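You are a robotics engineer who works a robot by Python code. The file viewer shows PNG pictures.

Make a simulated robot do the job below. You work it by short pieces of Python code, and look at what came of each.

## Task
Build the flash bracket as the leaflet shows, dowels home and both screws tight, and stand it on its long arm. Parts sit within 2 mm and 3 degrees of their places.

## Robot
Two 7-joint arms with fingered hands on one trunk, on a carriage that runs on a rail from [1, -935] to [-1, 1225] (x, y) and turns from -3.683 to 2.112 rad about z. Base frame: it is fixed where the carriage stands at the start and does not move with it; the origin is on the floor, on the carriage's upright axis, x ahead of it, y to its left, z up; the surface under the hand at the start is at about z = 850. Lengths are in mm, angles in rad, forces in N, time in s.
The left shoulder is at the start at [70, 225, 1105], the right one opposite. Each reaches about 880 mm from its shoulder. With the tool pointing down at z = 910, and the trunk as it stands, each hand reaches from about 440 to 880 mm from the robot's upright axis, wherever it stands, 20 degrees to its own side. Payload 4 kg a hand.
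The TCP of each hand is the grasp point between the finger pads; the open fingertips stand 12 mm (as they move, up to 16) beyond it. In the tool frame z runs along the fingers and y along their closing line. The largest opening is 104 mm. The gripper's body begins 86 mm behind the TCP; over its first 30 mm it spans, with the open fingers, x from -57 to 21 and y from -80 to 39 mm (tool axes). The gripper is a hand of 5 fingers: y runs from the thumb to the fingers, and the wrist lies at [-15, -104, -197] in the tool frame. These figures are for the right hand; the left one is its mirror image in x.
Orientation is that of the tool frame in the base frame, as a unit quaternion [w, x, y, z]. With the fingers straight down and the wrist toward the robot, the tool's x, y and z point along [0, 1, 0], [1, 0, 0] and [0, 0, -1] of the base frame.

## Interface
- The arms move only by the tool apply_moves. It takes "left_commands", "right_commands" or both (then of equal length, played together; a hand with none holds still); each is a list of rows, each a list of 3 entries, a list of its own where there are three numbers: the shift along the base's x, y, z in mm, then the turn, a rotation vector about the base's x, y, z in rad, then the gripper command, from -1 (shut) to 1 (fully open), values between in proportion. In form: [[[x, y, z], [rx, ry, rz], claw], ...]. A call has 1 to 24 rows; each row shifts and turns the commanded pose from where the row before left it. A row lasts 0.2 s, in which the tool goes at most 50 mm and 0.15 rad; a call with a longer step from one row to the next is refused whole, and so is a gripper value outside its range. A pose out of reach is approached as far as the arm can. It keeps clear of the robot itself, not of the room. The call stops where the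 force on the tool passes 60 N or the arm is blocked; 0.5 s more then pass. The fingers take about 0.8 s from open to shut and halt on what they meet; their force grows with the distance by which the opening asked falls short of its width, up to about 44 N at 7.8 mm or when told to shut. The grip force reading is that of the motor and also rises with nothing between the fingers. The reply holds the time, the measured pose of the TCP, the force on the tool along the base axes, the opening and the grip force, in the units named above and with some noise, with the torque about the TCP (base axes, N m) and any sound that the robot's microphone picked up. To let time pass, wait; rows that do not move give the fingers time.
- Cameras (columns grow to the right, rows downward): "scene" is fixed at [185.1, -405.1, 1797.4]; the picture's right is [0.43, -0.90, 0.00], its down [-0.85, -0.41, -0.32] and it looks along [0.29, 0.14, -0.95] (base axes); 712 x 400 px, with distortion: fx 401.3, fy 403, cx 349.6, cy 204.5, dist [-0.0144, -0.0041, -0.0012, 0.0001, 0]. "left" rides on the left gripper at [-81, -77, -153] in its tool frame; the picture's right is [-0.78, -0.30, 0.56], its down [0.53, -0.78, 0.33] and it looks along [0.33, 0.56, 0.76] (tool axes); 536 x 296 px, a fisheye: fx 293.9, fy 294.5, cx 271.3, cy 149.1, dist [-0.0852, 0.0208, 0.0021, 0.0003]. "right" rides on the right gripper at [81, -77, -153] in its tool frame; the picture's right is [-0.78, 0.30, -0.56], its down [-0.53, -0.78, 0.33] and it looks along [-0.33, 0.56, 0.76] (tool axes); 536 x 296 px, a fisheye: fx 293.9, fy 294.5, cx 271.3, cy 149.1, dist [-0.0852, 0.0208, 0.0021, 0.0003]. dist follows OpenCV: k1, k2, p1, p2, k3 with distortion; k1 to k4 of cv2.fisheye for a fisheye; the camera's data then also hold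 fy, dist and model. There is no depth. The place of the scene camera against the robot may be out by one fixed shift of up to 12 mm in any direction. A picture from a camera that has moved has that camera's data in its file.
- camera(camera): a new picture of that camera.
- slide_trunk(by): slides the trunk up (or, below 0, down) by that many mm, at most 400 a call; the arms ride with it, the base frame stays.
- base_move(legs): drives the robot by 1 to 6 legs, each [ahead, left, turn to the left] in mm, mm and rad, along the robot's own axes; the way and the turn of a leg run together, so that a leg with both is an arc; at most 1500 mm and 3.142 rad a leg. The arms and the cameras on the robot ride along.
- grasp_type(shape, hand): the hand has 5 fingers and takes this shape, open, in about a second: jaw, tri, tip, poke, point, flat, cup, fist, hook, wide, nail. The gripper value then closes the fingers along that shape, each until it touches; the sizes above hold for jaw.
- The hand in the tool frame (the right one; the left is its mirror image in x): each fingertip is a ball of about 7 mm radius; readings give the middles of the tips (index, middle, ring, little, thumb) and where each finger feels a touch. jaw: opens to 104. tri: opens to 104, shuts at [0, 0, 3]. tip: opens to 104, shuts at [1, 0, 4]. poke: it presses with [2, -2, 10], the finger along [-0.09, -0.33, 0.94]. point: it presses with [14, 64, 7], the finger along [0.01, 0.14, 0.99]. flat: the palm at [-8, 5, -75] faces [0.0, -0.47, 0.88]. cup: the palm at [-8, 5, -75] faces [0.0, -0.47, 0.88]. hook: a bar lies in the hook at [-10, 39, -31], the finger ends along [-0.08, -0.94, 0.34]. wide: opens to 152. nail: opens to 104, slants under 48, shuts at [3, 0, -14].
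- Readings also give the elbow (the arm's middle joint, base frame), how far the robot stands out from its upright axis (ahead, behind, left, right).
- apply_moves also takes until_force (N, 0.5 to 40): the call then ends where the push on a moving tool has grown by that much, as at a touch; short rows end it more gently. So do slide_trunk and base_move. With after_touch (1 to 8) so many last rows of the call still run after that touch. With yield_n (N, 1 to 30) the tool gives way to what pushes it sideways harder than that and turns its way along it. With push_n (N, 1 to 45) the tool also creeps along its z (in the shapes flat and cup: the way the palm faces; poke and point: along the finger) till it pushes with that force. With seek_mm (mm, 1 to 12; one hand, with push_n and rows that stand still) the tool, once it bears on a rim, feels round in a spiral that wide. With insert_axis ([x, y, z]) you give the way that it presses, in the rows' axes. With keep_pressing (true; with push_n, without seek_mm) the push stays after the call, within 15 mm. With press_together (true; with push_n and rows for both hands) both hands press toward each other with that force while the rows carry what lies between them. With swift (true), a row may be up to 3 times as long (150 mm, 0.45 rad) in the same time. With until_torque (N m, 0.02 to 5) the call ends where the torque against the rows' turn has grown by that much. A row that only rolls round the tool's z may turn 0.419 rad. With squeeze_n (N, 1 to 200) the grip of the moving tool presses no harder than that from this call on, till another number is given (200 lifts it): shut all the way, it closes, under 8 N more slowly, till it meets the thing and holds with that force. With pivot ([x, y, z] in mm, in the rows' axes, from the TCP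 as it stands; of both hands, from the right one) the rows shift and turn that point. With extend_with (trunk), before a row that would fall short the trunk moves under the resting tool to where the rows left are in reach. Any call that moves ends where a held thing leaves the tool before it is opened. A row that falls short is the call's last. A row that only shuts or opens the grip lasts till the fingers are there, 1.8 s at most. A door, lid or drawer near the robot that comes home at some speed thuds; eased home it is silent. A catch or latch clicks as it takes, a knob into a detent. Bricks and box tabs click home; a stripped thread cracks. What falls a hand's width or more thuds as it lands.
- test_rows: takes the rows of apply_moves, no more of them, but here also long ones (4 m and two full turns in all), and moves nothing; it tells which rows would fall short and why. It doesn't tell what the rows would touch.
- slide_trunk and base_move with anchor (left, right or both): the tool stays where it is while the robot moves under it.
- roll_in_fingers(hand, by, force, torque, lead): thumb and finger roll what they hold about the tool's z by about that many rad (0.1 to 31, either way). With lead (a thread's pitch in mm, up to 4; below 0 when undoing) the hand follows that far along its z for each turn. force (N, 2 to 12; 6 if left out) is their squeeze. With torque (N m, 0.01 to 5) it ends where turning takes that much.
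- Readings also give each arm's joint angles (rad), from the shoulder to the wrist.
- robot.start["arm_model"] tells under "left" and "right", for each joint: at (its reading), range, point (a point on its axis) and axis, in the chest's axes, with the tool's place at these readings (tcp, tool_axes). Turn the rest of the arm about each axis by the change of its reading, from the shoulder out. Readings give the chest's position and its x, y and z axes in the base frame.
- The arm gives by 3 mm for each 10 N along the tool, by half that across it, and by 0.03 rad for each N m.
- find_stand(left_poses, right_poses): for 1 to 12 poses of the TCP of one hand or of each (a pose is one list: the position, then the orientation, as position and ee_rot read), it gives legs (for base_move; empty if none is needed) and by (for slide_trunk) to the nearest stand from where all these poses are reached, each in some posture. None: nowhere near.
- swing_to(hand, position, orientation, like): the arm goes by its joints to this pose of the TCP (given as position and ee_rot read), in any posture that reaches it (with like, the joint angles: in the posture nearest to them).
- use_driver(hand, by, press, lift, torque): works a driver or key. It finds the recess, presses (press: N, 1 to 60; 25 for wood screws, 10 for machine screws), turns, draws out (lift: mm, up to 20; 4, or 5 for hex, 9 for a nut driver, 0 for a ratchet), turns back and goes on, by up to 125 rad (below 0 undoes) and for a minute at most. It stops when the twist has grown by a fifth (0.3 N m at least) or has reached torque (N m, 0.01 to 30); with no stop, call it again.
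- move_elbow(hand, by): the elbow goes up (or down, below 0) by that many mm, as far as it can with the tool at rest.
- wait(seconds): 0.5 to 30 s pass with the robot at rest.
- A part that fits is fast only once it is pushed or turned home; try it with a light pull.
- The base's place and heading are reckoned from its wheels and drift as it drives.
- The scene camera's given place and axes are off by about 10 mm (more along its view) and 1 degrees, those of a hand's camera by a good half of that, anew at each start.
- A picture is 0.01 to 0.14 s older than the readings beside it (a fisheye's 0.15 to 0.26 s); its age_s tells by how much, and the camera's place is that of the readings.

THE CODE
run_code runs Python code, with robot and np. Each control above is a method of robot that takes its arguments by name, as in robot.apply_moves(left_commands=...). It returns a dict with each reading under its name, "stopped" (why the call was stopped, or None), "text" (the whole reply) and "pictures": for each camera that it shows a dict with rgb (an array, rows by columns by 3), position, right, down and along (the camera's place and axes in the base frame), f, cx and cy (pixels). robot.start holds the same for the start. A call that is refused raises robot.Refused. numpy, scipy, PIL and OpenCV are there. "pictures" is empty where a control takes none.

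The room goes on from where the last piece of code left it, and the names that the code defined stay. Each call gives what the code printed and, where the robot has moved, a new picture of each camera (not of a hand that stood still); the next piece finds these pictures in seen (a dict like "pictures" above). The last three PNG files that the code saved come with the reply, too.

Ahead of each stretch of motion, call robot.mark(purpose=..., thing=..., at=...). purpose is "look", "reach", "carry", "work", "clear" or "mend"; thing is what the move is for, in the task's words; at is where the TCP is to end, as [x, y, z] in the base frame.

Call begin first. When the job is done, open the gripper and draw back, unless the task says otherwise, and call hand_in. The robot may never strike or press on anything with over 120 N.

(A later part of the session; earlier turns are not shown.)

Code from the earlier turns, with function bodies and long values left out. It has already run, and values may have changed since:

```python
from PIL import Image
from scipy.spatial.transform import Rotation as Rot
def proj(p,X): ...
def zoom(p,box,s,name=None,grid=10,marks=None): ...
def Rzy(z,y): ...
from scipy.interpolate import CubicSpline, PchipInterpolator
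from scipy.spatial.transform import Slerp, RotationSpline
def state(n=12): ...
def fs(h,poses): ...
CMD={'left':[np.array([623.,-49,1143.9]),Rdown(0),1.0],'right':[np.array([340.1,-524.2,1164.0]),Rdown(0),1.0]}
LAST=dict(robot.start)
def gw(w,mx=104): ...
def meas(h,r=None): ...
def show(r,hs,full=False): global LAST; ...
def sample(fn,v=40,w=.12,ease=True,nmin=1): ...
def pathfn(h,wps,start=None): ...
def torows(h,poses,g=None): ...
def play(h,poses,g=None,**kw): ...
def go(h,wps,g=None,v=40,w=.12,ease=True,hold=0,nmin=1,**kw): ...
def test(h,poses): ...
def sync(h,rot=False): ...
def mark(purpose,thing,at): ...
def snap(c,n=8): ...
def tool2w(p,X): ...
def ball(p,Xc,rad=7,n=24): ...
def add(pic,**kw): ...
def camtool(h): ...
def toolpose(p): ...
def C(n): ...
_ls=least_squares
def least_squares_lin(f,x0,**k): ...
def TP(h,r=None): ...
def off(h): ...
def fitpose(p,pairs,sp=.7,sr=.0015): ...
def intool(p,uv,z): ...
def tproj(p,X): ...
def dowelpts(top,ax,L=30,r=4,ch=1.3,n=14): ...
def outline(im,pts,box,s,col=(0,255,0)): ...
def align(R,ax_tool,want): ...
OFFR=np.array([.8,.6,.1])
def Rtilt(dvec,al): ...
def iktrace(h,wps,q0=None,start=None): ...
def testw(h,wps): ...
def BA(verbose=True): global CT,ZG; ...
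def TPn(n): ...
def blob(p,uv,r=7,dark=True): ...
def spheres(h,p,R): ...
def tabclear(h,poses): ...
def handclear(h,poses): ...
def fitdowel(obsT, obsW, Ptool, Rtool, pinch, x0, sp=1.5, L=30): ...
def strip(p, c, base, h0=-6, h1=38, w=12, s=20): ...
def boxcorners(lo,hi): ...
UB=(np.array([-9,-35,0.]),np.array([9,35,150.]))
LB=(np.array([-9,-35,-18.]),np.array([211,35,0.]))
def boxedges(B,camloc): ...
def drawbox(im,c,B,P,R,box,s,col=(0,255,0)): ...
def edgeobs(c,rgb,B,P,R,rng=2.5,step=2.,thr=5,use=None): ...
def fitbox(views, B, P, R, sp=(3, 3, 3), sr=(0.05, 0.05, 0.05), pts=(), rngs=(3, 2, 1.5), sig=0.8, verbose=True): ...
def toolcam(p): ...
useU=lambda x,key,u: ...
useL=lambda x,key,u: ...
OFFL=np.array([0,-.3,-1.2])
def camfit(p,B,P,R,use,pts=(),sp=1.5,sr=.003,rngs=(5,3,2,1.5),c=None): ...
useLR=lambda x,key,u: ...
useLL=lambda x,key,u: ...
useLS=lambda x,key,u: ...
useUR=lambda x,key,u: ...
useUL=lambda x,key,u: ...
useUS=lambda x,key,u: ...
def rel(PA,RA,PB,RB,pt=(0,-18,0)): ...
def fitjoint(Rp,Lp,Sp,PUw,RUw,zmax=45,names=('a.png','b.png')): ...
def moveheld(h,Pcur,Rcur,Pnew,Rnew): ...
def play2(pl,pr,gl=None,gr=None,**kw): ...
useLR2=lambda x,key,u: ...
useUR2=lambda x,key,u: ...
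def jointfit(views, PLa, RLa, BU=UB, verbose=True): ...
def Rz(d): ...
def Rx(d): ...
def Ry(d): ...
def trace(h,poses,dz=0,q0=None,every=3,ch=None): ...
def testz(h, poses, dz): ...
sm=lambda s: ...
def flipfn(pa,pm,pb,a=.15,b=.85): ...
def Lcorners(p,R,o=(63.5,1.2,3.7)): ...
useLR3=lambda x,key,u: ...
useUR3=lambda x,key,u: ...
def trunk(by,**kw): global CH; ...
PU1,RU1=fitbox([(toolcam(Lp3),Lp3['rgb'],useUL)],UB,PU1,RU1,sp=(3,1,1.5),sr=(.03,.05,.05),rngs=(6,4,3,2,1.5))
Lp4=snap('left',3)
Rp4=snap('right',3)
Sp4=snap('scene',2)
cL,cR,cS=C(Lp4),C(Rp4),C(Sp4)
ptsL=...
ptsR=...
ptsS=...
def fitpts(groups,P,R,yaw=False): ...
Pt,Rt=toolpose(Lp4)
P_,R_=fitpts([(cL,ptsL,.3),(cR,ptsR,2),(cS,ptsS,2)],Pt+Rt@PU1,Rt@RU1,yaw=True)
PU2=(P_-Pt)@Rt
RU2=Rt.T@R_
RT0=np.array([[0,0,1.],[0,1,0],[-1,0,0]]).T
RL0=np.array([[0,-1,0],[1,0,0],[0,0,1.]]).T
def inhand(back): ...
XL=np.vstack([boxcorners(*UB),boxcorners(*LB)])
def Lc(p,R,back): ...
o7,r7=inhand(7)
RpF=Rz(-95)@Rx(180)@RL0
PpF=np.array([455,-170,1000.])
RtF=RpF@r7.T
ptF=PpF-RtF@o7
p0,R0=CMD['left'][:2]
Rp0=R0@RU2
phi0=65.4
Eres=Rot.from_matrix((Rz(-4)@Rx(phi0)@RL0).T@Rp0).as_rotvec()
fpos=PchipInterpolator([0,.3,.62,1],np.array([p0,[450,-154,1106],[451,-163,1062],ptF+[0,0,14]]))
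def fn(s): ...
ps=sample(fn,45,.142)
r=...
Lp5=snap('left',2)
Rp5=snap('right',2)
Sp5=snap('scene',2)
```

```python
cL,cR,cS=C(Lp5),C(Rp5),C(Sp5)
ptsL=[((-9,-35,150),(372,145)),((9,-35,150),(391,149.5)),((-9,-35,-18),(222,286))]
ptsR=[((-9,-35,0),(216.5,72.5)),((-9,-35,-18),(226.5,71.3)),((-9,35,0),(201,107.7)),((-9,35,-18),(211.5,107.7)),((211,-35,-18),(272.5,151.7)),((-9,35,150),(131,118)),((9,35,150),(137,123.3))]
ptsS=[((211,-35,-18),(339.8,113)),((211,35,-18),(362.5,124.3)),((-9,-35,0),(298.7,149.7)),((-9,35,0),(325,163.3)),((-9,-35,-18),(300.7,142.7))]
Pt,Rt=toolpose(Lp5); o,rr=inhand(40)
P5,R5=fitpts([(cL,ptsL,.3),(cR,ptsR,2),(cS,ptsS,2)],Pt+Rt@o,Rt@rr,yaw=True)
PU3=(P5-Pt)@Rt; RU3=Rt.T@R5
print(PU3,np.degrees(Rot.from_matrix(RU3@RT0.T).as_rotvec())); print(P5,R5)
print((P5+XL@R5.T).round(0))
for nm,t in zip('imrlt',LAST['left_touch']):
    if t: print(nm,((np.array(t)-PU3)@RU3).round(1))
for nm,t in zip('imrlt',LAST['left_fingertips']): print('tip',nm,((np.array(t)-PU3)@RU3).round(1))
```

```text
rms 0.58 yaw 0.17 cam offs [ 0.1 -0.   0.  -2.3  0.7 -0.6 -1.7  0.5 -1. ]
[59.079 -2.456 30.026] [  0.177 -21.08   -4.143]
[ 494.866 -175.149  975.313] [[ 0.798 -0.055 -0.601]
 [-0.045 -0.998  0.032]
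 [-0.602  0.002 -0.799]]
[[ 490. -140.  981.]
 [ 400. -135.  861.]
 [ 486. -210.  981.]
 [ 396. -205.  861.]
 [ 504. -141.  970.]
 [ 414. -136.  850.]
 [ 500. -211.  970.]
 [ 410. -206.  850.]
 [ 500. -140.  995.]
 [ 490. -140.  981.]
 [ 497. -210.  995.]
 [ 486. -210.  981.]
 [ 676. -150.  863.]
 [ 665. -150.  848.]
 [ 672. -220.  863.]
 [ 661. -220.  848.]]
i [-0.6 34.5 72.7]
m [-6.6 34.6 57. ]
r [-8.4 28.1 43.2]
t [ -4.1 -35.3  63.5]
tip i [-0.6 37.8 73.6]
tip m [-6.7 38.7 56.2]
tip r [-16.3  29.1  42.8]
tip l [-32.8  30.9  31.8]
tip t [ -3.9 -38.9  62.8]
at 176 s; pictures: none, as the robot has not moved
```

```python
P5w=P5+[-1,.3,0.7]
def Rgrip(Rp,relang):  # right hand on the long arm's back
    return Rzy(Rp@Ry(relang)@np.array([0,0,1.]),-Rp[:,1])
for relang in (10,15):
    Rr=Rgrip(R5,relang); pr_=P5w+R5@np.array([85,0,-9.])-Rr@np.array([0,0,1.8])-OFFR
    print(relang,Rr[:,2].round(2),pr_.round(1))
    wps=[(pr_-Rr[:,2]*70+[0,-25,20],Rr),(pr_-Rr[:,2]*25,Rr),(pr_,Rr)]
    psr=sample(pathfn('right',wps),42,.13); trace('right',psr,150,every=3)
    tips=np.array([[6,39,4],[-11,39,4],[-28,39,0],[-43,36,-13],[0,-39,3.]]); print(((pr_+OFFR+tips@Rr.T-P5w)@R5).round(1))
    RpF=Rz(-93.2)@Rx(180)@RL0; PpF=np.array([452,-172,1000.])
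    Q=RpF@R5.T; pe=PpF+Q@(pr_-P5w); Re=Q@Rr; print(pe,Re[:,2])
    trace('right',psr[-1:]+[(pe,Re)],150); test('right',psr+[(pe,Re)]); print('hands',handclear('right',psr+[(pe,Re)]))
```

```text
10 [-0.45  0.02 -0.89] [ 567.1 -179.6  933.6]
[ 517. -357. 1154.] q [ 1.27  1.11 -0.84  1.47  1.96 -1.69 -0.94] err 0.0 elb [ 232. -522. 1219.] wr [ 518. -463. 1351.]
[ 580. -274. 1098.] q [ 1.32  0.75 -0.97  1.12  1.89 -1.75 -0.94] err 0.0 elb [ 324. -445. 1201.] wr [ 627. -384. 1287.]
[ 597. -199. 1005.] q [ 1.28  0.43 -1.06  0.69  1.87 -1.8  -1.07] err 0.0 elb [ 376. -350. 1174.] wr [ 694. -309. 1174.]
[ 567. -180.  934.] q [ 1.12  0.48 -1.07  0.86  1.86 -1.67 -1.04] err 0.0 elb [ 354. -366. 1129.] wr [ 664. -289. 1103.]
[[ 79.5 -39.   -5.8]
 [ 96.2 -39.   -8.7]
 [112.3 -39.  -15.6]
 [124.8 -36.  -31. ]
 [ 85.2  39.   -7.8]]
[ 535.969 -177.339 1010.231] [ 0.173 -0.01  -0.985]
[ 567. -180.  934.] q [ 1.12  0.48 -1.08  0.86  1.86 -1.66 -1.04] err 0.0 elb [ 354. -366. 1130.] wr [ 664. -289. 1103.]
[ 536. -177. 1010.] q [ 0.98  0.88 -0.91  1.78  1.59 -1.24 -0.85] err 0.0 elb [ 267. -477. 1138.] wr [ 511. -281. 1207.]
every row is in reach
right fingertips at the last pose, as now bent (base frame): [[535.0, -120.0, 1006.0], [552.0, -119.0, 1008.0], [567.0, -120.0, 1014.0], [579.0, -123.0, 1036.0], [534.0, -236.0, 1008.0]]
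hands 88
15 [-0.37  0.02 -0.93] [ 566.9 -179.6  933.6]
[ 517. -357. 1154.] q [ 1.27  1.11 -0.84  1.48  1.96 -1.68 -0.94] err 0.0 elb [ 231. -523. 1219.] wr [ 517. -463. 1351.]
[ 575. -272. 1099.] q [ 1.3   0.79 -0.96  1.2   1.89 -1.71 -0.93] err 0.0 elb [ 316. -454. 1199.] wr [ 615. -381. 1290.]
[ 592. -199. 1006.] q [ 1.24  0.52 -1.05  0.89  1.86 -1.72 -1.02] err 0.0 elb [ 361. -378. 1166.] wr [ 674. -307. 1184.]
[ 567. -180.  934.] q [ 1.1   0.54 -1.07  0.99  1.84 -1.59 -1.03] err 0.0 elb [ 343. -384. 1127.] wr [ 649. -288. 1111.]
[[ 79.8 -39.   -5.3]
 [ 96.2 -39.   -9.7]
 [111.6 -39.  -18. ]
 [122.7 -36.  -34.4]
 [ 85.3  39.   -7.8]]
[ 535.816 -177.33  1010.197] [ 0.258 -0.014 -0.966]
[ 567. -180.  934.] q [ 1.1   0.54 -1.07  0.99  1.84 -1.59 -1.03] err 0.0 elb [ 343. -384. 1128.] wr [ 649. -288. 1111.]
[ 536. -177. 1010.] q [ 0.96  0.92 -0.92  1.85  1.54 -1.16 -0.85] err 0.0 elb [ 256. -485. 1139.] wr [ 494. -280. 1205.]
every row is in reach
right fingertips at the last pose, as now bent (base frame): [[535.0, -120.0, 1005.0], [552.0, -119.0, 1009.0], [566.0, -120.0, 1017.0], [577.0, -123.0, 1039.0], [534.0, -236.0, 1008.0]]
hands 88
at 179 s; pictures: scene
```

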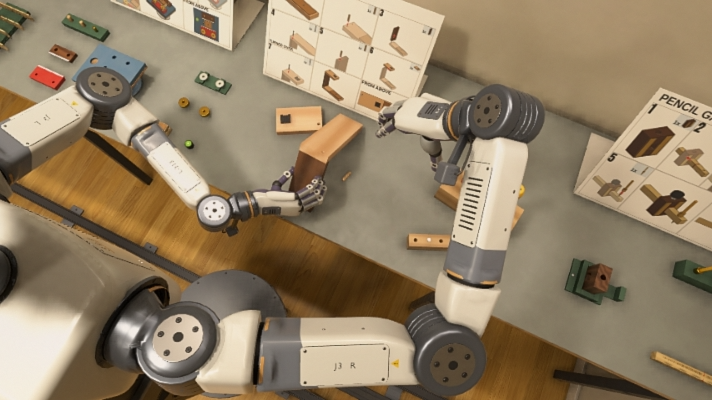

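```python
Rr=Rgrip(R5,10); pr_=P5w+R5@np.array([80,0,-9.])-Rr@np.array([0,0,2.2])-OFFR
mark('mend','long arm, to raise it level',pr_)
r=go('right',[((566,-222,1040),Rr),(pr_+[9,0,38],Rr),(pr_,Rr)],g=1.0,v=42,w=.13)
Rp6=snap('right',3); Lp6=snap('left',2)
cR=C(Rp6); box=(100,40,400,296); im=zoom(Rp6,box,4); drawbox(im,cR,LB,P5w,R5,box,4); drawbox(im,cR,UB,P5w,R5,box,4,(255,0,255)); Image.fromarray(im).save('a.png')
Pt,Rt=toolpose(Rp6); print(((Pt+np.array(r['right_fingertips'])@Rt.T-P5w)@R5).round(1)); print(r['left_force'],r['left_touch'])
```

```text
t 182.6 stopped: None ["right joints allow a turn about the tool's z of: [3.491, -0.524]"]
  right [ 562.6 -179.6  936.6] d [-0.7 -0.2 -0.3] drot [ 0.19 -0.03 -0.4 ] F [0.9, 0.0, -0.4] T [-0.02, 0.03, 0.01] w 96.1 gf 0.0
    q [1.121, 0.492, -1.065, 0.89, 1.861, -1.665, -1.023] elb [351.3, -369.0, 1126.3] {'right_fingertips': [[5.4, 56.7, 2.5], [-11.0, 59.0, 4.4], [-27.2, 58.5, -0.4], [-42.3, 56.8, -19.5], [-0.6, -59.1, 1.9]]}
[[ 74.4 -55.1  -8.8]
 [ 90.9 -57.3  -9.8]
 [106.  -56.8 -17.3]
 [117.5 -54.9 -38.7]
 [ 79.7  60.7  -9.9]]
[0.0, 1.0, 7.7] [[-7.2, 36.5, 4.0], [10.5, 36.5, 4.8], [25.2, 30.9, 7.8], None, [-3.3, -33.8, 2.8]]
at 185 s; pictures: scene, right, a.png
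```

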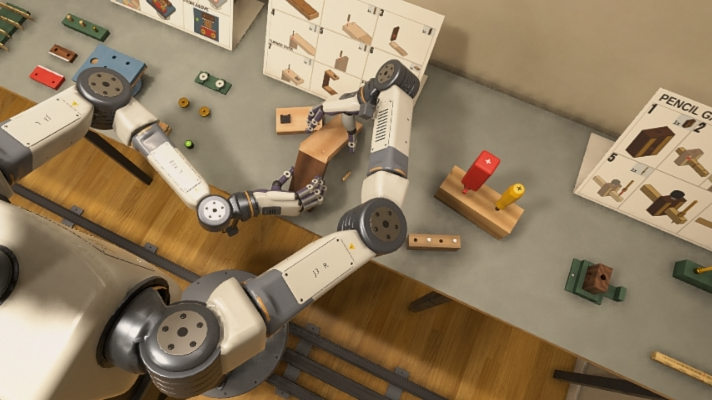

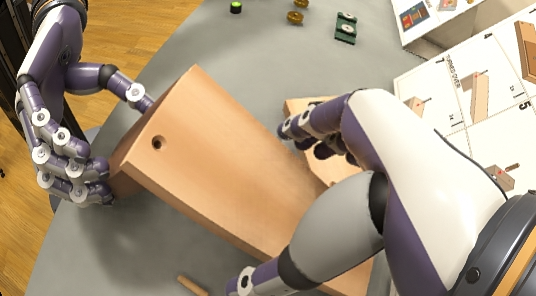

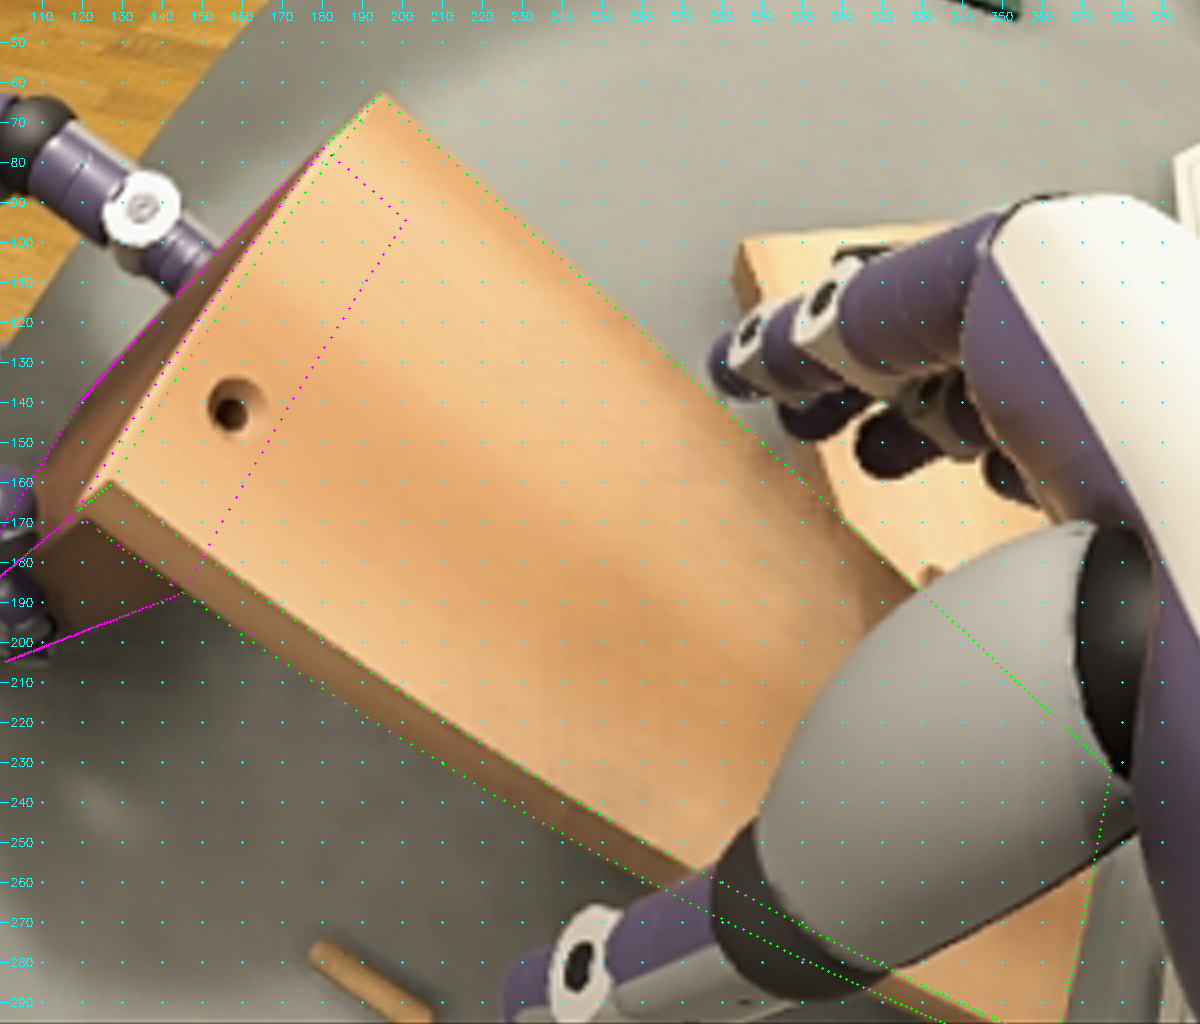

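```python
pr_=pr_+[0,1.3,-.8]
r=play('right',[(pr_,Rr)]*4,g=-1.0,squeeze_n=200)
pl0,Rl0=CMD['left'][:2]
r=play('left',[(pl0+[0,0,2.0],Rl0),(pl0+[0,0,4],Rl0),(pl0+[0,0,4],Rl0)],g=[-1,gw(100),gw(100)])
print(r['right_force'],r['right_ft_torque'],r['right_touch'])
Rp6=snap('right',4); Lp6=snap('left',3); Sp6=snap('scene',3)
useLR4=lambda x,key,u: x[0]<75 and not(key[0]==1 and key[2]==1)
cR=C(Rp6); P6,R6=fitbox([(cR,Rp6['rgb'],useLR4)],LB,P5w,R5,sp=(2,2,2),sr=(.02,.02,.02),rngs=(4,2,1.5))
box=(100,40,400,296); im=zoom(Rp6,box,4); drawbox(im,cR,LB,P6,R6,box,4); drawbox(im,cR,UB,P6,R6,box,4,(255,0,255)); Image.fromarray(im).save('a.png')
```

```text
t 188.0 stopped: None ["right joints allow a turn about the tool's z of: [3.491, -0.524]"]
  right [ 563.4 -178.2  937. ] d [ 0.1 -0.1  0.9] drot [ 0.19 -0.03 -0.4 ] F [-0.1, 0.9, 0.7] T [0.01, 0.01, 0.06] w 76.7 gf 0.0
    q [1.119, 0.49, -1.063, 0.894, 1.861, -1.663, -1.019] elb [351.3, -369.0, 1126.3] {'right_mean force': [-0.26, -0.03, 0.01], 'right_fingertips': [[6.1, 55.2, 4.2], [-10.9, 41.8, 3.7], [-27.8, 40.3, 0.1], [-42.3, 56.8, -19.5], [0.5, -43.0, 3.3]], 'right_touch': [None, None, [-27.9, 34.4, 1.2], None, [-0.1, -36.1, 3.6]]}
t 189.2 stopped: None ["left joints allow a turn about the tool's z of: [1.396, -1.745]"]
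  left [ 449.2 -169.3  928.2] d [-0.6  0.6  0.7] drot [-0.4  -0.12  0.63] F [0.4, -0.4, -0.2] T [0.01, -0.02, 0.02] w 95.6 gf 0.0
    q [1.131, 0.086, -1.993, 1.866, -0.389, -1.164, 0.297] elb [376.2, 236.6, 1099.6] {'left_fingertips': [[-5.6, 57.5, 3.4], [11.2, 57.9, 4.1], [28.3, 55.5, -0.1], [41.7, 50.7, -16.0], [-0.7, -64.0, 0.4]]}
[-0.1, -0.2, -0.1] [0.08, -0.05, 0.14] [[4.5, 38.7, 4.5], [-11.6, 38.0, 3.9], [-28.0, 37.6, -0.6], None, [3.3, -31.8, 2.9]]
fit d [-2.32  1.19  1.65] deg [-1.73 -0.79 -1.93] sd [0.65 0.83 1.18 0.79 0.62 0.53] [(79, 0.09)]
at 189 s; pictures: scene, right, left, a.png
```

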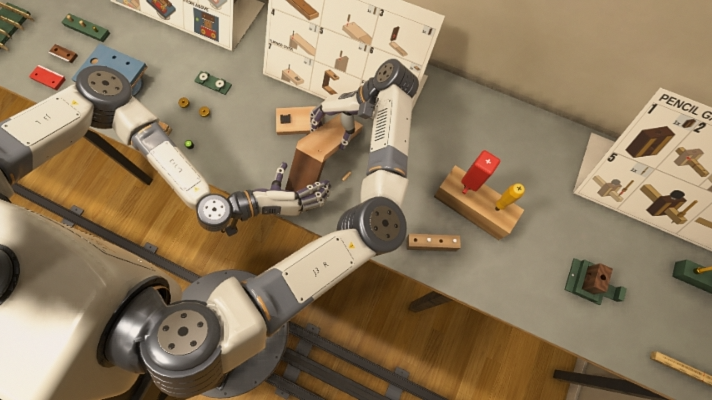

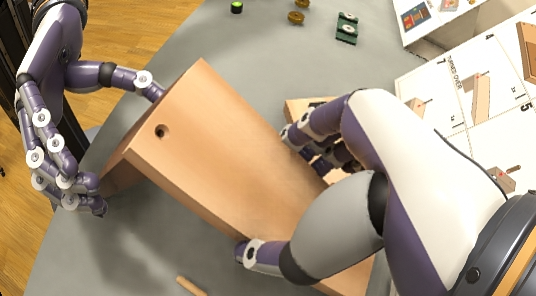

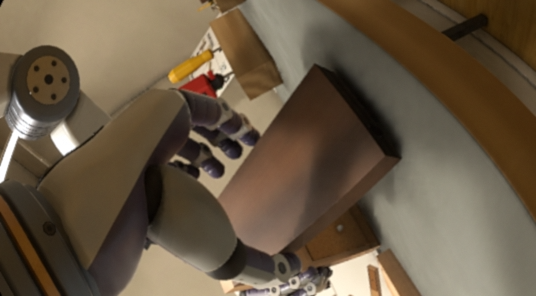

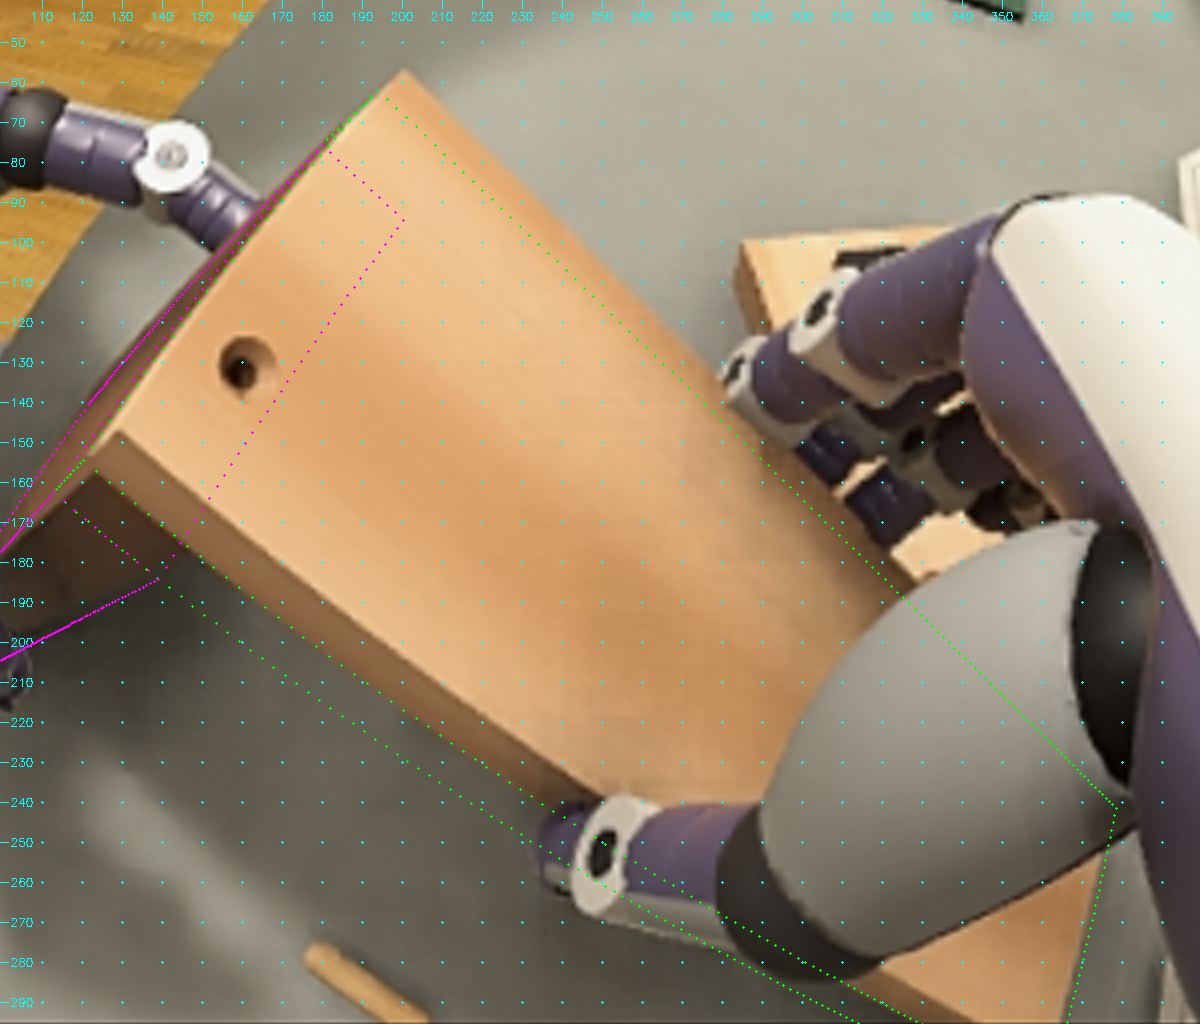

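```python
cL,cR,cS=C(Lp6),C(Rp6),C(Sp6)
pts=[(cR,(-9,-35,-18),(200.5,56.7),.5),(cR,(-9,35,-18),(129.3,147),.5),(cR,(0,18,-18),(161.3,131.3),.5),(cL,(-9,-35,150),(386,154.7),2),(cL,(9,-35,150),(402,157),2),(cL,(-9,35,150),(314,65),2)]
P6,R6=fitbox([(cR,Rp6['rgb'],useLR4)],LB,P5w,R5,sp=(6,6,6),sr=(.05,.05,.05),pts=pts,rngs=(3,2,1.5))
box=(100,40,400,296); im=zoom(Rp6,box,4); drawbox(im,cR,LB,P6,R6,box,4); drawbox(im,cR,UB,P6,R6,box,4,(255,0,255)); Image.fromarray(im).save('a.png')
box=(200,40,420,296); im=zoom(Lp6,box,4); drawbox(im,cL,LB,P6,R6,box,4); drawbox(im,cL,UB,P6,R6,box,4,(255,0,255)); Image.fromarray((255*(im/255.)**.6).astype(np.uint8)).save('b.png')
print((P6+XL@R6.T)[[5,7,13,15]].round(1))
RpF=Rz(-93.2)@Rx(180)@RL0; PpF=np.array([452,-172,999.6])
piv=np.array([0,0,62.]); c0=P6+R6@piv; c1=PpF+RpF@piv
sl=Slerp([0,1],Rot.from_matrix([R6,RpF])); pr0,Rr0=CMD['right'][:2]
def partpose(s):
    R=sl(float(sm((s-.08)/.92)*.5+.5*np.clip((s-.08)/.92,0,1))).as_matrix(); c=c0+(c1-c0)*s
    low=((XL[:8]-piv)@R.T)[:,2].min(); c[2]=849.6-low+np.interp(s,[0,.15,.8,1],[(P6+XL[:8]@R6.T)[:,2].min()-849.6,9,9,5])
    return c-R@piv,R
def rfn(s):
    P,R=partpose(s); return moveheld('right',P6,R6,P,R)
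psr=sample(rfn,18,.09); print(len(psr))
# left: best grip, part (0,0,62) at tool (0,0,3.5), 12 degrees
RUg=Ry(12)@RT0; PUg=np.array([0,1.5,3.5])-RUg@piv
RtL=RpF@RUg.T; ptL=PpF-RtL@PUg-OFFL; print(ptL,RtL,CMD['left'][0])
psl=sample(pathfn('left',[(ptL,RtL)]),18,.09,nmin=len(psr))
test('right',psr); test('left',psl)
```

```text
fit d [-1.21  7.41  0.84] deg [-1.03 -0.74 -2.36] sd [0.16 0.17 0.22 0.19 0.26 0.12] [(141, 0.09)]
[[ 414.9 -127.1  849.8]
 [ 408.2 -196.8  851.1]
 [ 665.4 -151.3  851.7]
 [ 658.6 -221.   853. ]]
10
[ 448.666 -170.011  939.528] [[ 0.208 -0.056  0.977]
 [-0.012 -0.998 -0.055]
 [ 0.978  0.    -0.208]] [ 449.81  -169.937  927.539]
every row is in reach
right fingertips at the last pose, as now bent (base frame): [[531.0, -138.0, 1006.0], [548.0, -138.0, 1011.0], [563.0, -138.0, 1017.0], [575.0, -130.0, 1034.0], [531.0, -215.0, 1010.0]]
every row is in reach
left fingertips at the last pose, as now bent (base frame): [[448.0, -227.0, 933.0], [452.0, -228.0, 950.0], [452.0, -226.0, 967.0], [440.0, -220.0, 984.0], [452.0, -106.0, 939.0]]
at 189 s; pictures: scene, a.png, b.png
```

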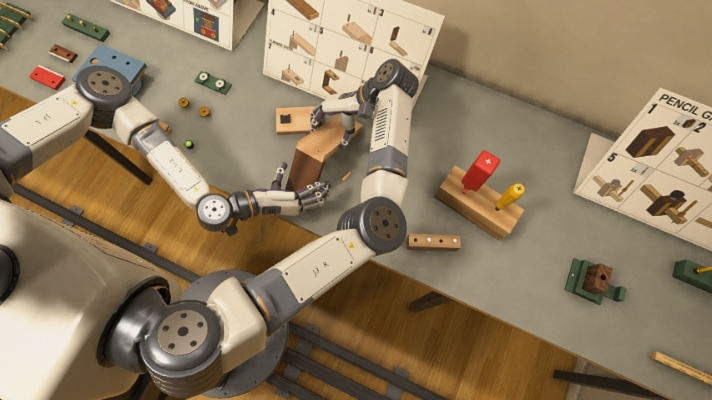

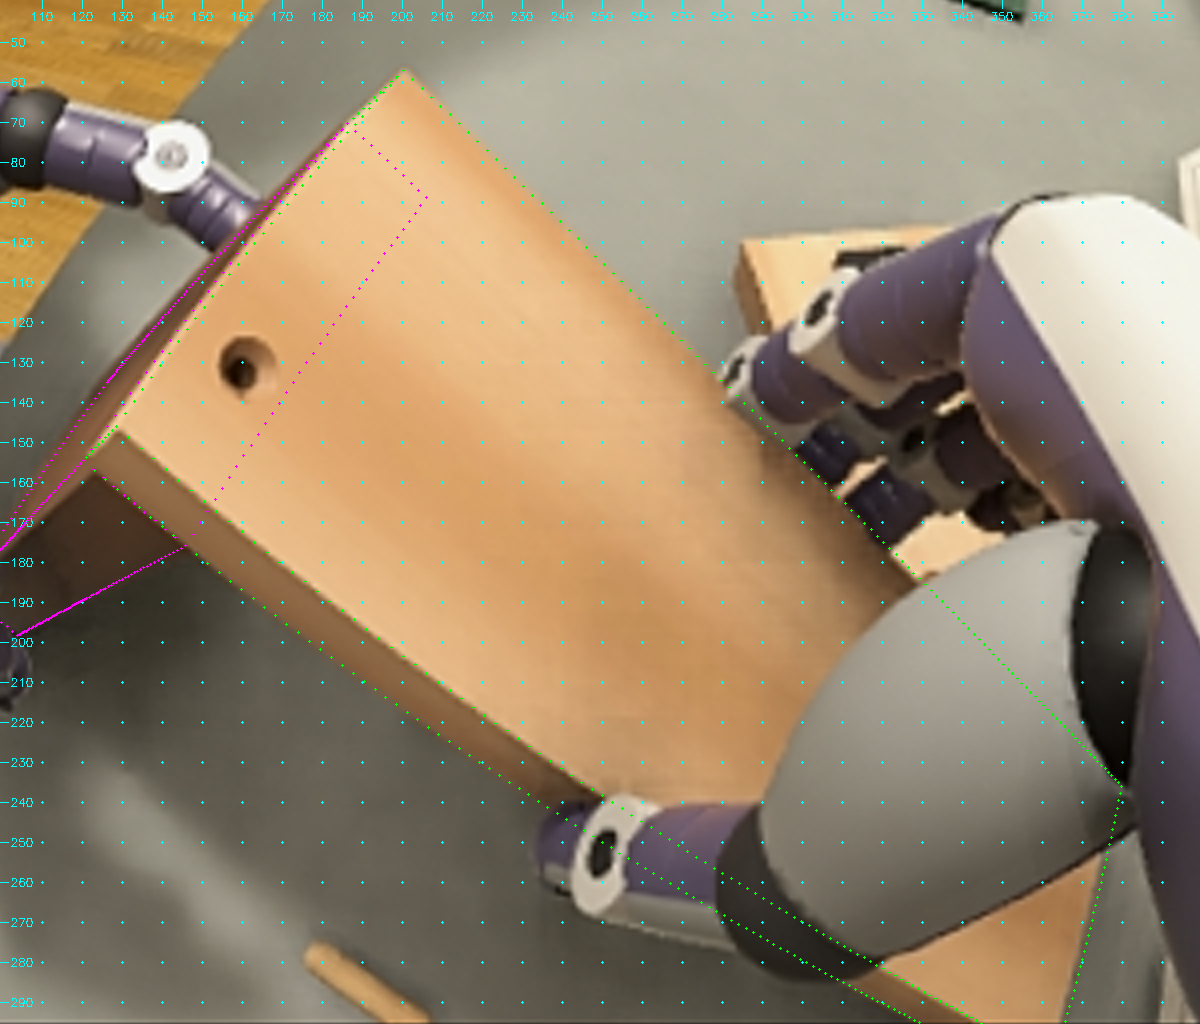

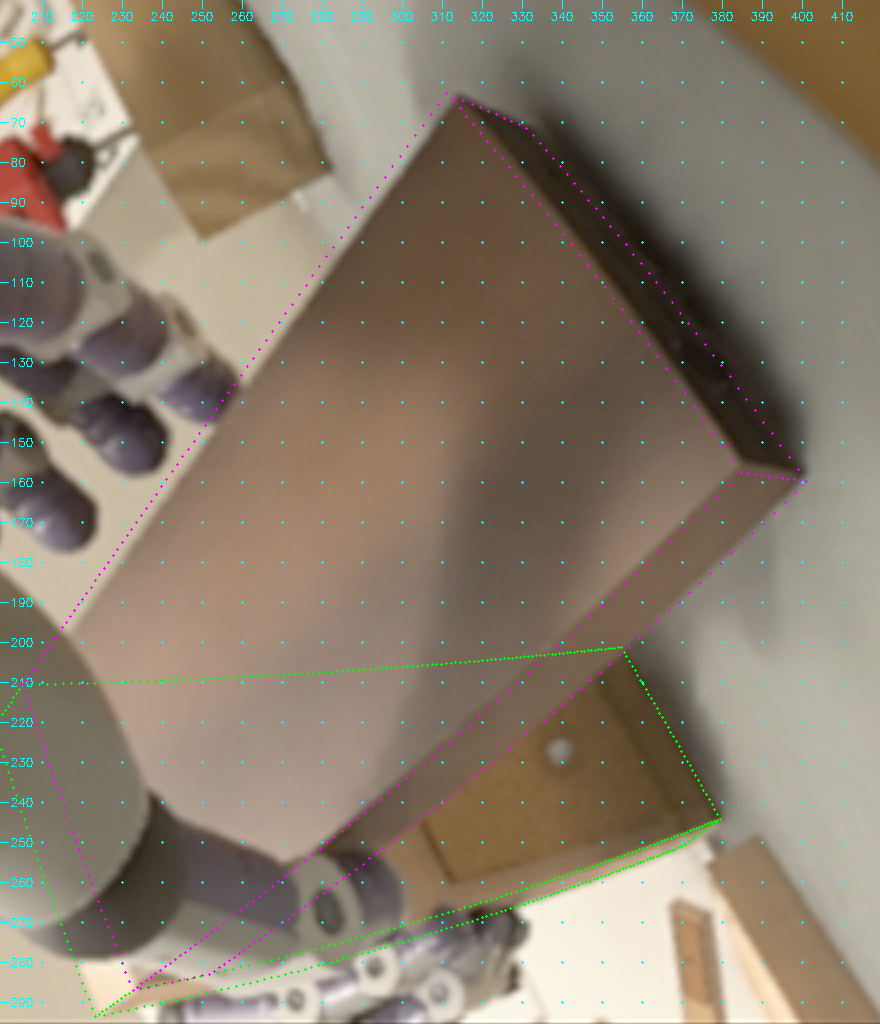

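```python
mark('mend','long arm raised level, upright on its end',psr[-1][0])
r=play2(psl,psr)
Rp7=snap('right',3); Lp7=snap('left',3); Sp7=snap('scene',2)
cL,cR,cS=C(Lp7),C(Rp7),C(Sp7); P7,R7=partpose(1)
box=(60,40,400,296); im=zoom(Rp7,box,4); drawbox(im,cR,LB,P7,R7,box,4); drawbox(im,cR,UB,P7,R7,box,4,(255,0,255)); Image.fromarray(im).save('a.png')
box=(140,40,440,296); im=zoom(Lp7,box,4); drawbox(im,cL,LB,P7,R7,box,4); drawbox(im,cL,UB,P7,R7,box,4,(255,0,255)); Image.fromarray((255*(im/255.)**.6).astype(np.uint8)).save('b.png')
```

```text
t 191.6 stopped: None ["left joints allow a turn about the tool's z of: [1.396, -1.571]", "right joints allow a turn about the tool's z of: [3.316, -2.443]"]
  left [ 448.7 -170.2  939.4] d [ 0.  -0.2 -0.1] drot [0.01 0.18 0.1 ] F [-0.3, 0.0, -0.2] T [0.0, 0.01, 0.02] w 97.1 gf 0.1
    q [1.084, 0.08, -1.993, 1.857, -0.525, -1.225, 0.34] elb [367.1, 233.9, 1085.9] {'left_fingertips': [[-5.6, 57.5, 3.4], [11.0, 57.2, 3.8], [27.9, 58.2, -0.3], [42.3, 54.5, -17.9], [0.2, -58.5, 2.6]]}
  right [ 535.9 -179.8 1012.4] d [ 2.6 -0.2 -1.4] drot [ 0.35  0.24 -0.34] F [0.0, -0.2, -3.1] T [-0.06, -0.02, 0.01] w 56.1 gf 44.5
    q [1.033, 0.887, -0.963, 1.756, 1.653, -1.253, -0.894] elb [269.8, -477.8, 1148.7] {'right_fingertips': [[6.0, 41.6, 5.3], [-11.7, 43.2, 4.1], [-27.7, 42.8, -0.3], [-42.9, 39.9, -12.5], [-0.4, -35.1, 2.4]], 'right_touch': [[5.9, 38.9, 4.2], [-9.4, 39.4, 3.6], [-27.5, 39.1, 0.4], None, [0.0, -31.2, 2.5]]}
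at 192 s; pictures: scene, right, left, a.png, b.png
```

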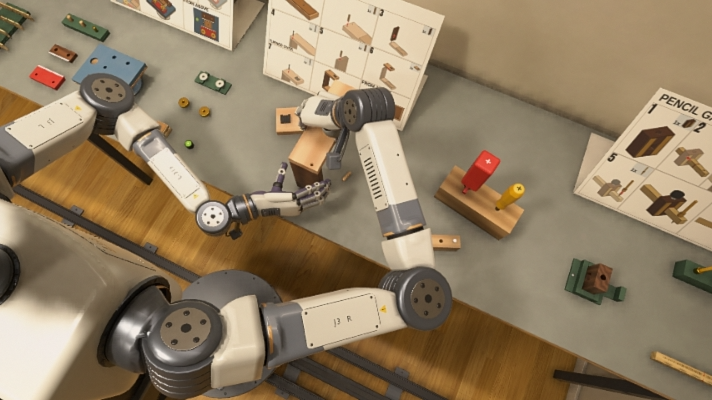

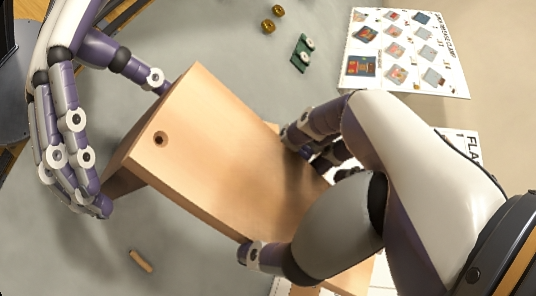

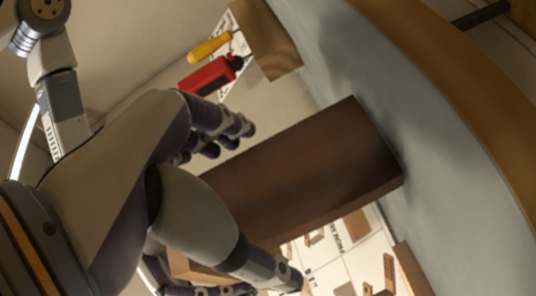

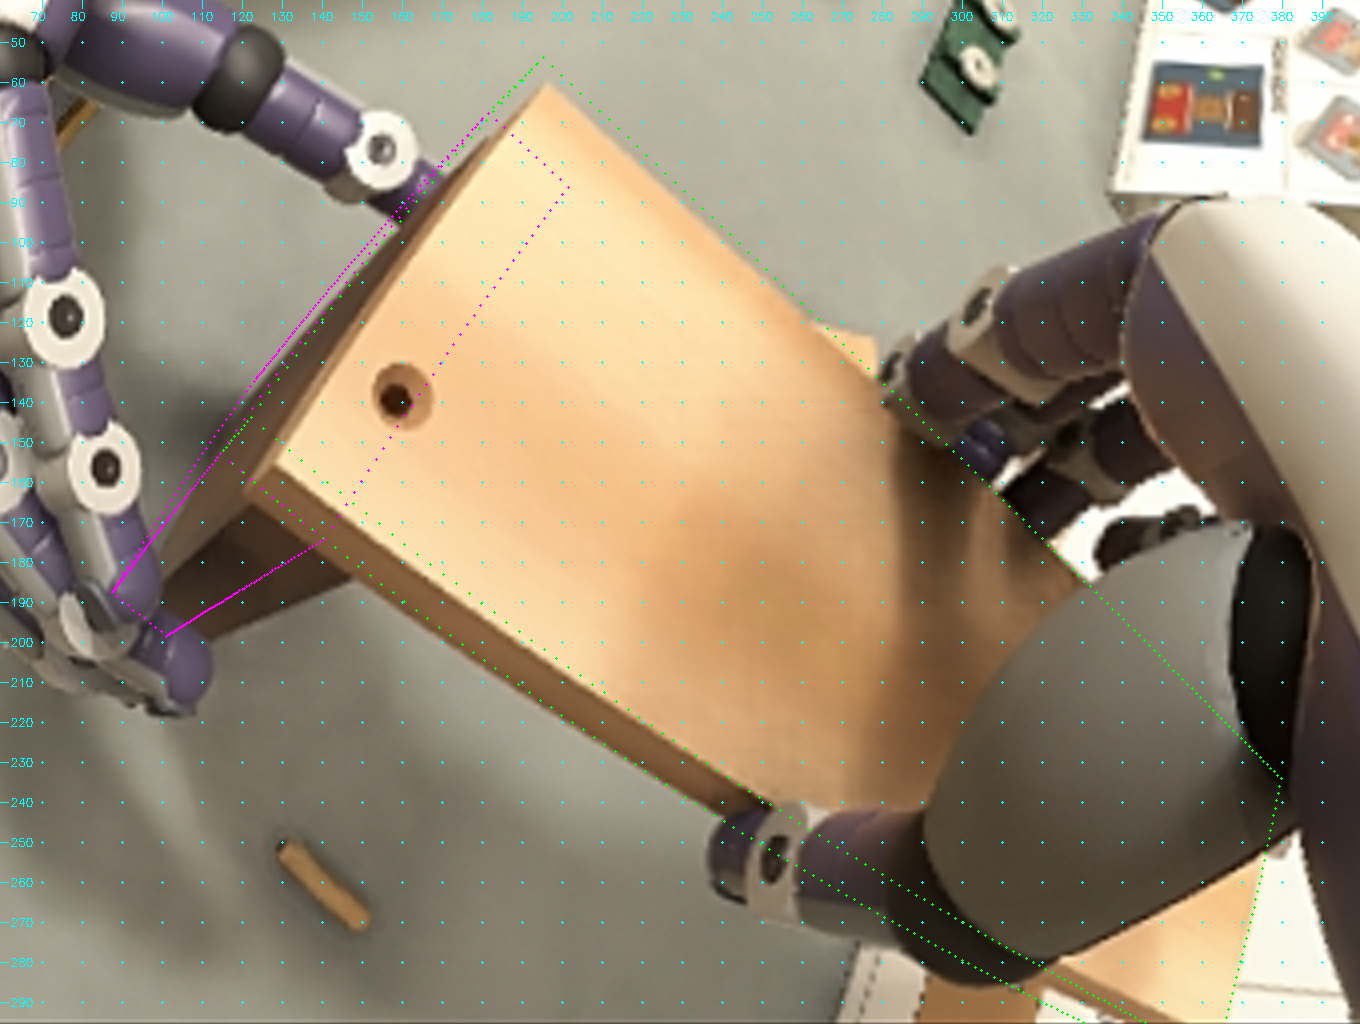

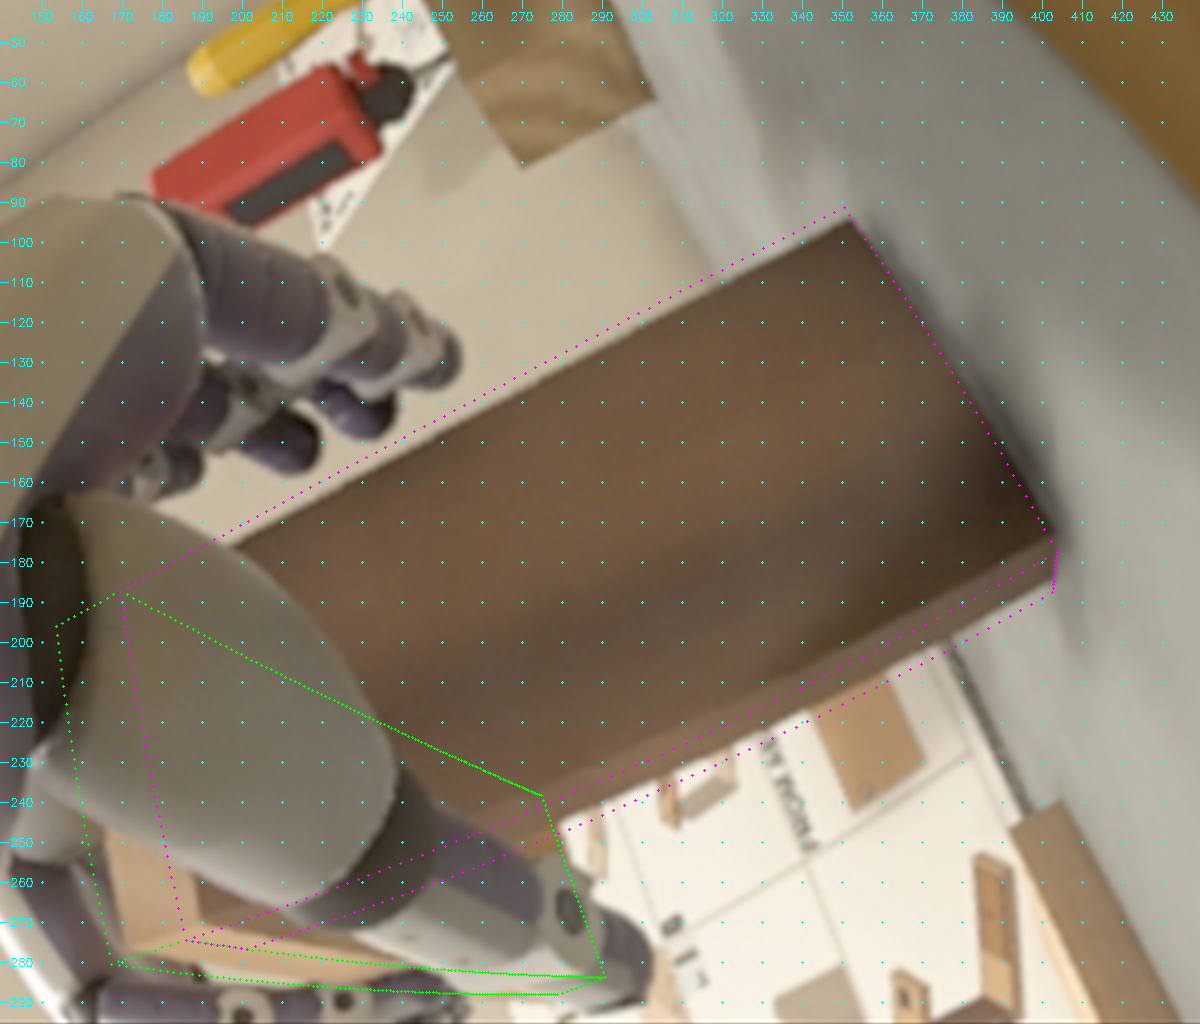

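```python
ptsR=[((-9,-35,-18),(196.3,60.3)),((-9,35,-18),(127.5,155)),((-9,35,0),(120,162)),((0,18,-18),(160,138.5))]
ptsL=[((-9,35,150),(352.3,94.3)),((-9,-35,150),(402.8,174)),((9,-35,150),(403,184)),((-9,-35,-18),(171,276.3))]
Pa,Ra=fitpts([(cL,ptsL,1),(cR,ptsR,1)],P7,R7)
print(Pa-P7,np.degrees(Rot.from_matrix(Ra@RpF.T).as_rotvec()))
Pr,Rr_=fitbox([(cR,Rp7['rgb'],useLR4)],LB,Pa,Ra,sp=(2,2,2),sr=(.02,.02,.02),rngs=(3,2,1.5))
useUL2=lambda x,key,u:(u[0]>240 and not(u[1]>235 and u[0]<290)) 
Pl,Rl_=fitbox([(cL,Lp7['rgb'],useUL2)],UB,Pa,Ra,sp=(2,2,2),sr=(.02,.02,.02),rngs=(3,2,1.5))
for P,R in ((Pa,Ra),(Pr,Rr_),(Pl,Rl_)): print(P.round(1),np.degrees(Rot.from_matrix(R@RpF.T).as_rotvec()).round(2),'foot',(P+R@[0,0,150]).round(1))
```

```text
rms 0.84 yaw 0.0 cam offs [-0.1 -0.6 -0.4  0.1  0.6  0.4]
[ 4.219 -2.568 -1.424] [-0.385 -1.111  1.707]
fit d [-0.11  0.7   0.18] deg [0.42 1.37 0.19] sd [0.18 0.22 0.38 0.26 0.44 0.17] [(157, 0.07)]
fit d [ 1.45 -0.8  -0.93] deg [0.1  0.7  1.63] sd [0.82 0.44 0.15 0.23 0.42 0.35] [(154, 0.1)]
[ 456.2 -174.6 1003.2] [-0.39 -1.11  1.71] foot [ 459.1 -175.5  853.2]
[ 456.1 -173.9 1003.4] [0.06 0.26 1.9 ] foot [ 455.4 -173.7  853.4]
[ 457.7 -175.4 1002.2] [-0.26 -0.42  3.34] foot [ 458.8 -176.   852.2]
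at 192 s; pictures: none, as the robot has not moved
```

```python
RpF=Rz(-93.2+2.3)@Rx(180)@RL0; PpF=np.array([457,-174.7,999.6])
PUg=np.array([0,2.0,3.3])-RUg@piv
RtL=RpF@RUg.T; ptL=PpF-RtL@PUg-[0,0,-.3]
pr0,Rr0=CMD['right'][:2]
psr=[(pr0-[0,0,1.4*k],Rr0) for k in (1,2,3)]
psl=sample(pathfn('left',[(ptL,RtL)]),18,.09,ease=False,nmin=3)
mark('mend','upright on its end, held by the left hand',ptL)
r=play2(psl+[psl[-1]]*5,psr,gl=[gw(96),gw(92),gw(88),-1,-1,-1,-1,-1])
r=play('left',[(ptL-[0,0,1.6*k],RtL) for k in (1,2,3,4)])
print(r['right_force'],r['right_ft_torque'])
Rp8=snap('right',3); Lp8=snap('left',3)
cL,cR=C(Lp8),C(Rp8)
Pr,Rr_=fitbox([(cR,Rp8['rgb'],useLR4)],LB,PpF,RpF,sp=(3,3,2),sr=(.02,.02,.03),rngs=(5,3,2,1.5))
Pl,Rl_=fitbox([(cL,Lp8['rgb'],useUL2)],UB,PpF,RpF,sp=(2,3,2),sr=(.02,.02,.03),rngs=(5,3,2,1.5))
box=(60,40,300,240); im=zoom(Rp8,box,6); drawbox(im,cR,LB,Pr,Rr_,box,6); drawbox(im,cR,UB,Pr,Rr_,box,6,(255,0,255)); Image.fromarray(im).save('a.png')
box=(140,40,440,296); im=zoom(Lp8,box,4); drawbox(im,cL,LB,Pl,Rl_,box,4); drawbox(im,cL,UB,Pl,Rl_,box,4,(255,0,255)); Image.fromarray((255*(im/255.)**.6).astype(np.uint8)).save('b.png')
```

```text
t 193.9 stopped: None ["left joints allow a turn about the tool's z of: [1.396, -1.571]", "right joints allow a turn about the tool's z of: [2.269, -2.443]"]
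  left [ 455.8 -172.5  939.4] d [2.  0.1 0.8] drot [0.11 0.09 0.4 ] F [0.0, 1.0, -0.3] T [0.06, -0.02, -0.03] w 81.2 gf 44.0
    q [1.07, 0.056, -1.977, 1.827, -0.51, -1.257, 0.326] elb [365.7, 227.3, 1082.8] {'left_mean force': [0.15, 1.08, 0.18], 'left_fingertips': [[-5.5, 41.9, 4.9], [11.1, 42.6, 4.1], [28.3, 42.8, 1.3], [43.5, 45.6, -14.3], [-1.1, -35.9, 5.0]], 'left_touch': [[-5.4, 38.5, 2.3], [11.4, 39.1, 3.7], [27.9, 39.0, -0.1], None, [-1.1, -31.7, 5.1]]}
  right [ 534.6 -179.7 1008.6] d [ 1.3 -0.1 -1. ] drot [ 0.22  0.36 -0.12] F [1.2, -0.4, -1.4] T [-0.1, 0.02, 0.06] w 55.9 gf 43.7
    q [1.028, 0.885, -0.967, 1.752, 1.649, -1.251, -0.897] elb [270.1, -476.1, 1145.2] {'right_mean force': [0.74, -1.02, -1.3], 'right_fingertips': [[6.2, 40.0, 5.8], [-10.6, 43.1, 3.6], [-25.9, 42.8, 1.3], [-42.9, 39.9, -12.5], [-2.5, -35.3, 3.3]], 'right_touch': [[6.2, 37.6, 5.6], [-10.2, 37.7, 3.6], [-27.2, 38.8, 0.9], None, [-2.0, -31.0, 2.4]]}
t 195.0 stopped: None ["left joints allow a turn about the tool's z of: [1.396, -1.571]"]
  left [ 453.9 -173.7  936.8] d [ 0.1 -1.1  4.6] drot [-0.23 -0.23  0.27] F [-0.5, 1.3, 8.8] T [-0.07, -0.08, -0.01] w 80.9 gf 43.7
    q [1.059, 0.056, -1.981, 1.817, -0.531, -1.251, 0.337] elb [362.6, 228.2, 1077.3] {'left_fingertips': [[-3.4, 42.4, 4.8], [11.1, 42.6, 4.1], [28.4, 44.2, 1.1], [43.5, 45.6, -14.3], [1.7, -34.8, 5.6]], 'left_touch': [[-4.1, 39.3, 2.8], [10.5, 38.7, 4.3], [28.6, 38.8, 0.3], [44.2, 40.2, -14.6], [2.2, -30.9, 5.5]]}
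[0.4, -2.6, -2.1] [-0.03, -0.01, 0.22]
fit d [-2.42  2.46 -0.95] deg [-0.66  0.84  0.86] sd [0.28 0.49 1.1  1.05 0.62 0.21] [(81, 0.1)]
fit d [0.31 2.06 0.1 ] deg [-0.98 -0.28  0.77] sd [1.91 0.69 0.53 0.29 0.83 0.93] [(72, 0.08)]
at 195 s; pictures: scene, right, left, a.png, b.png
```

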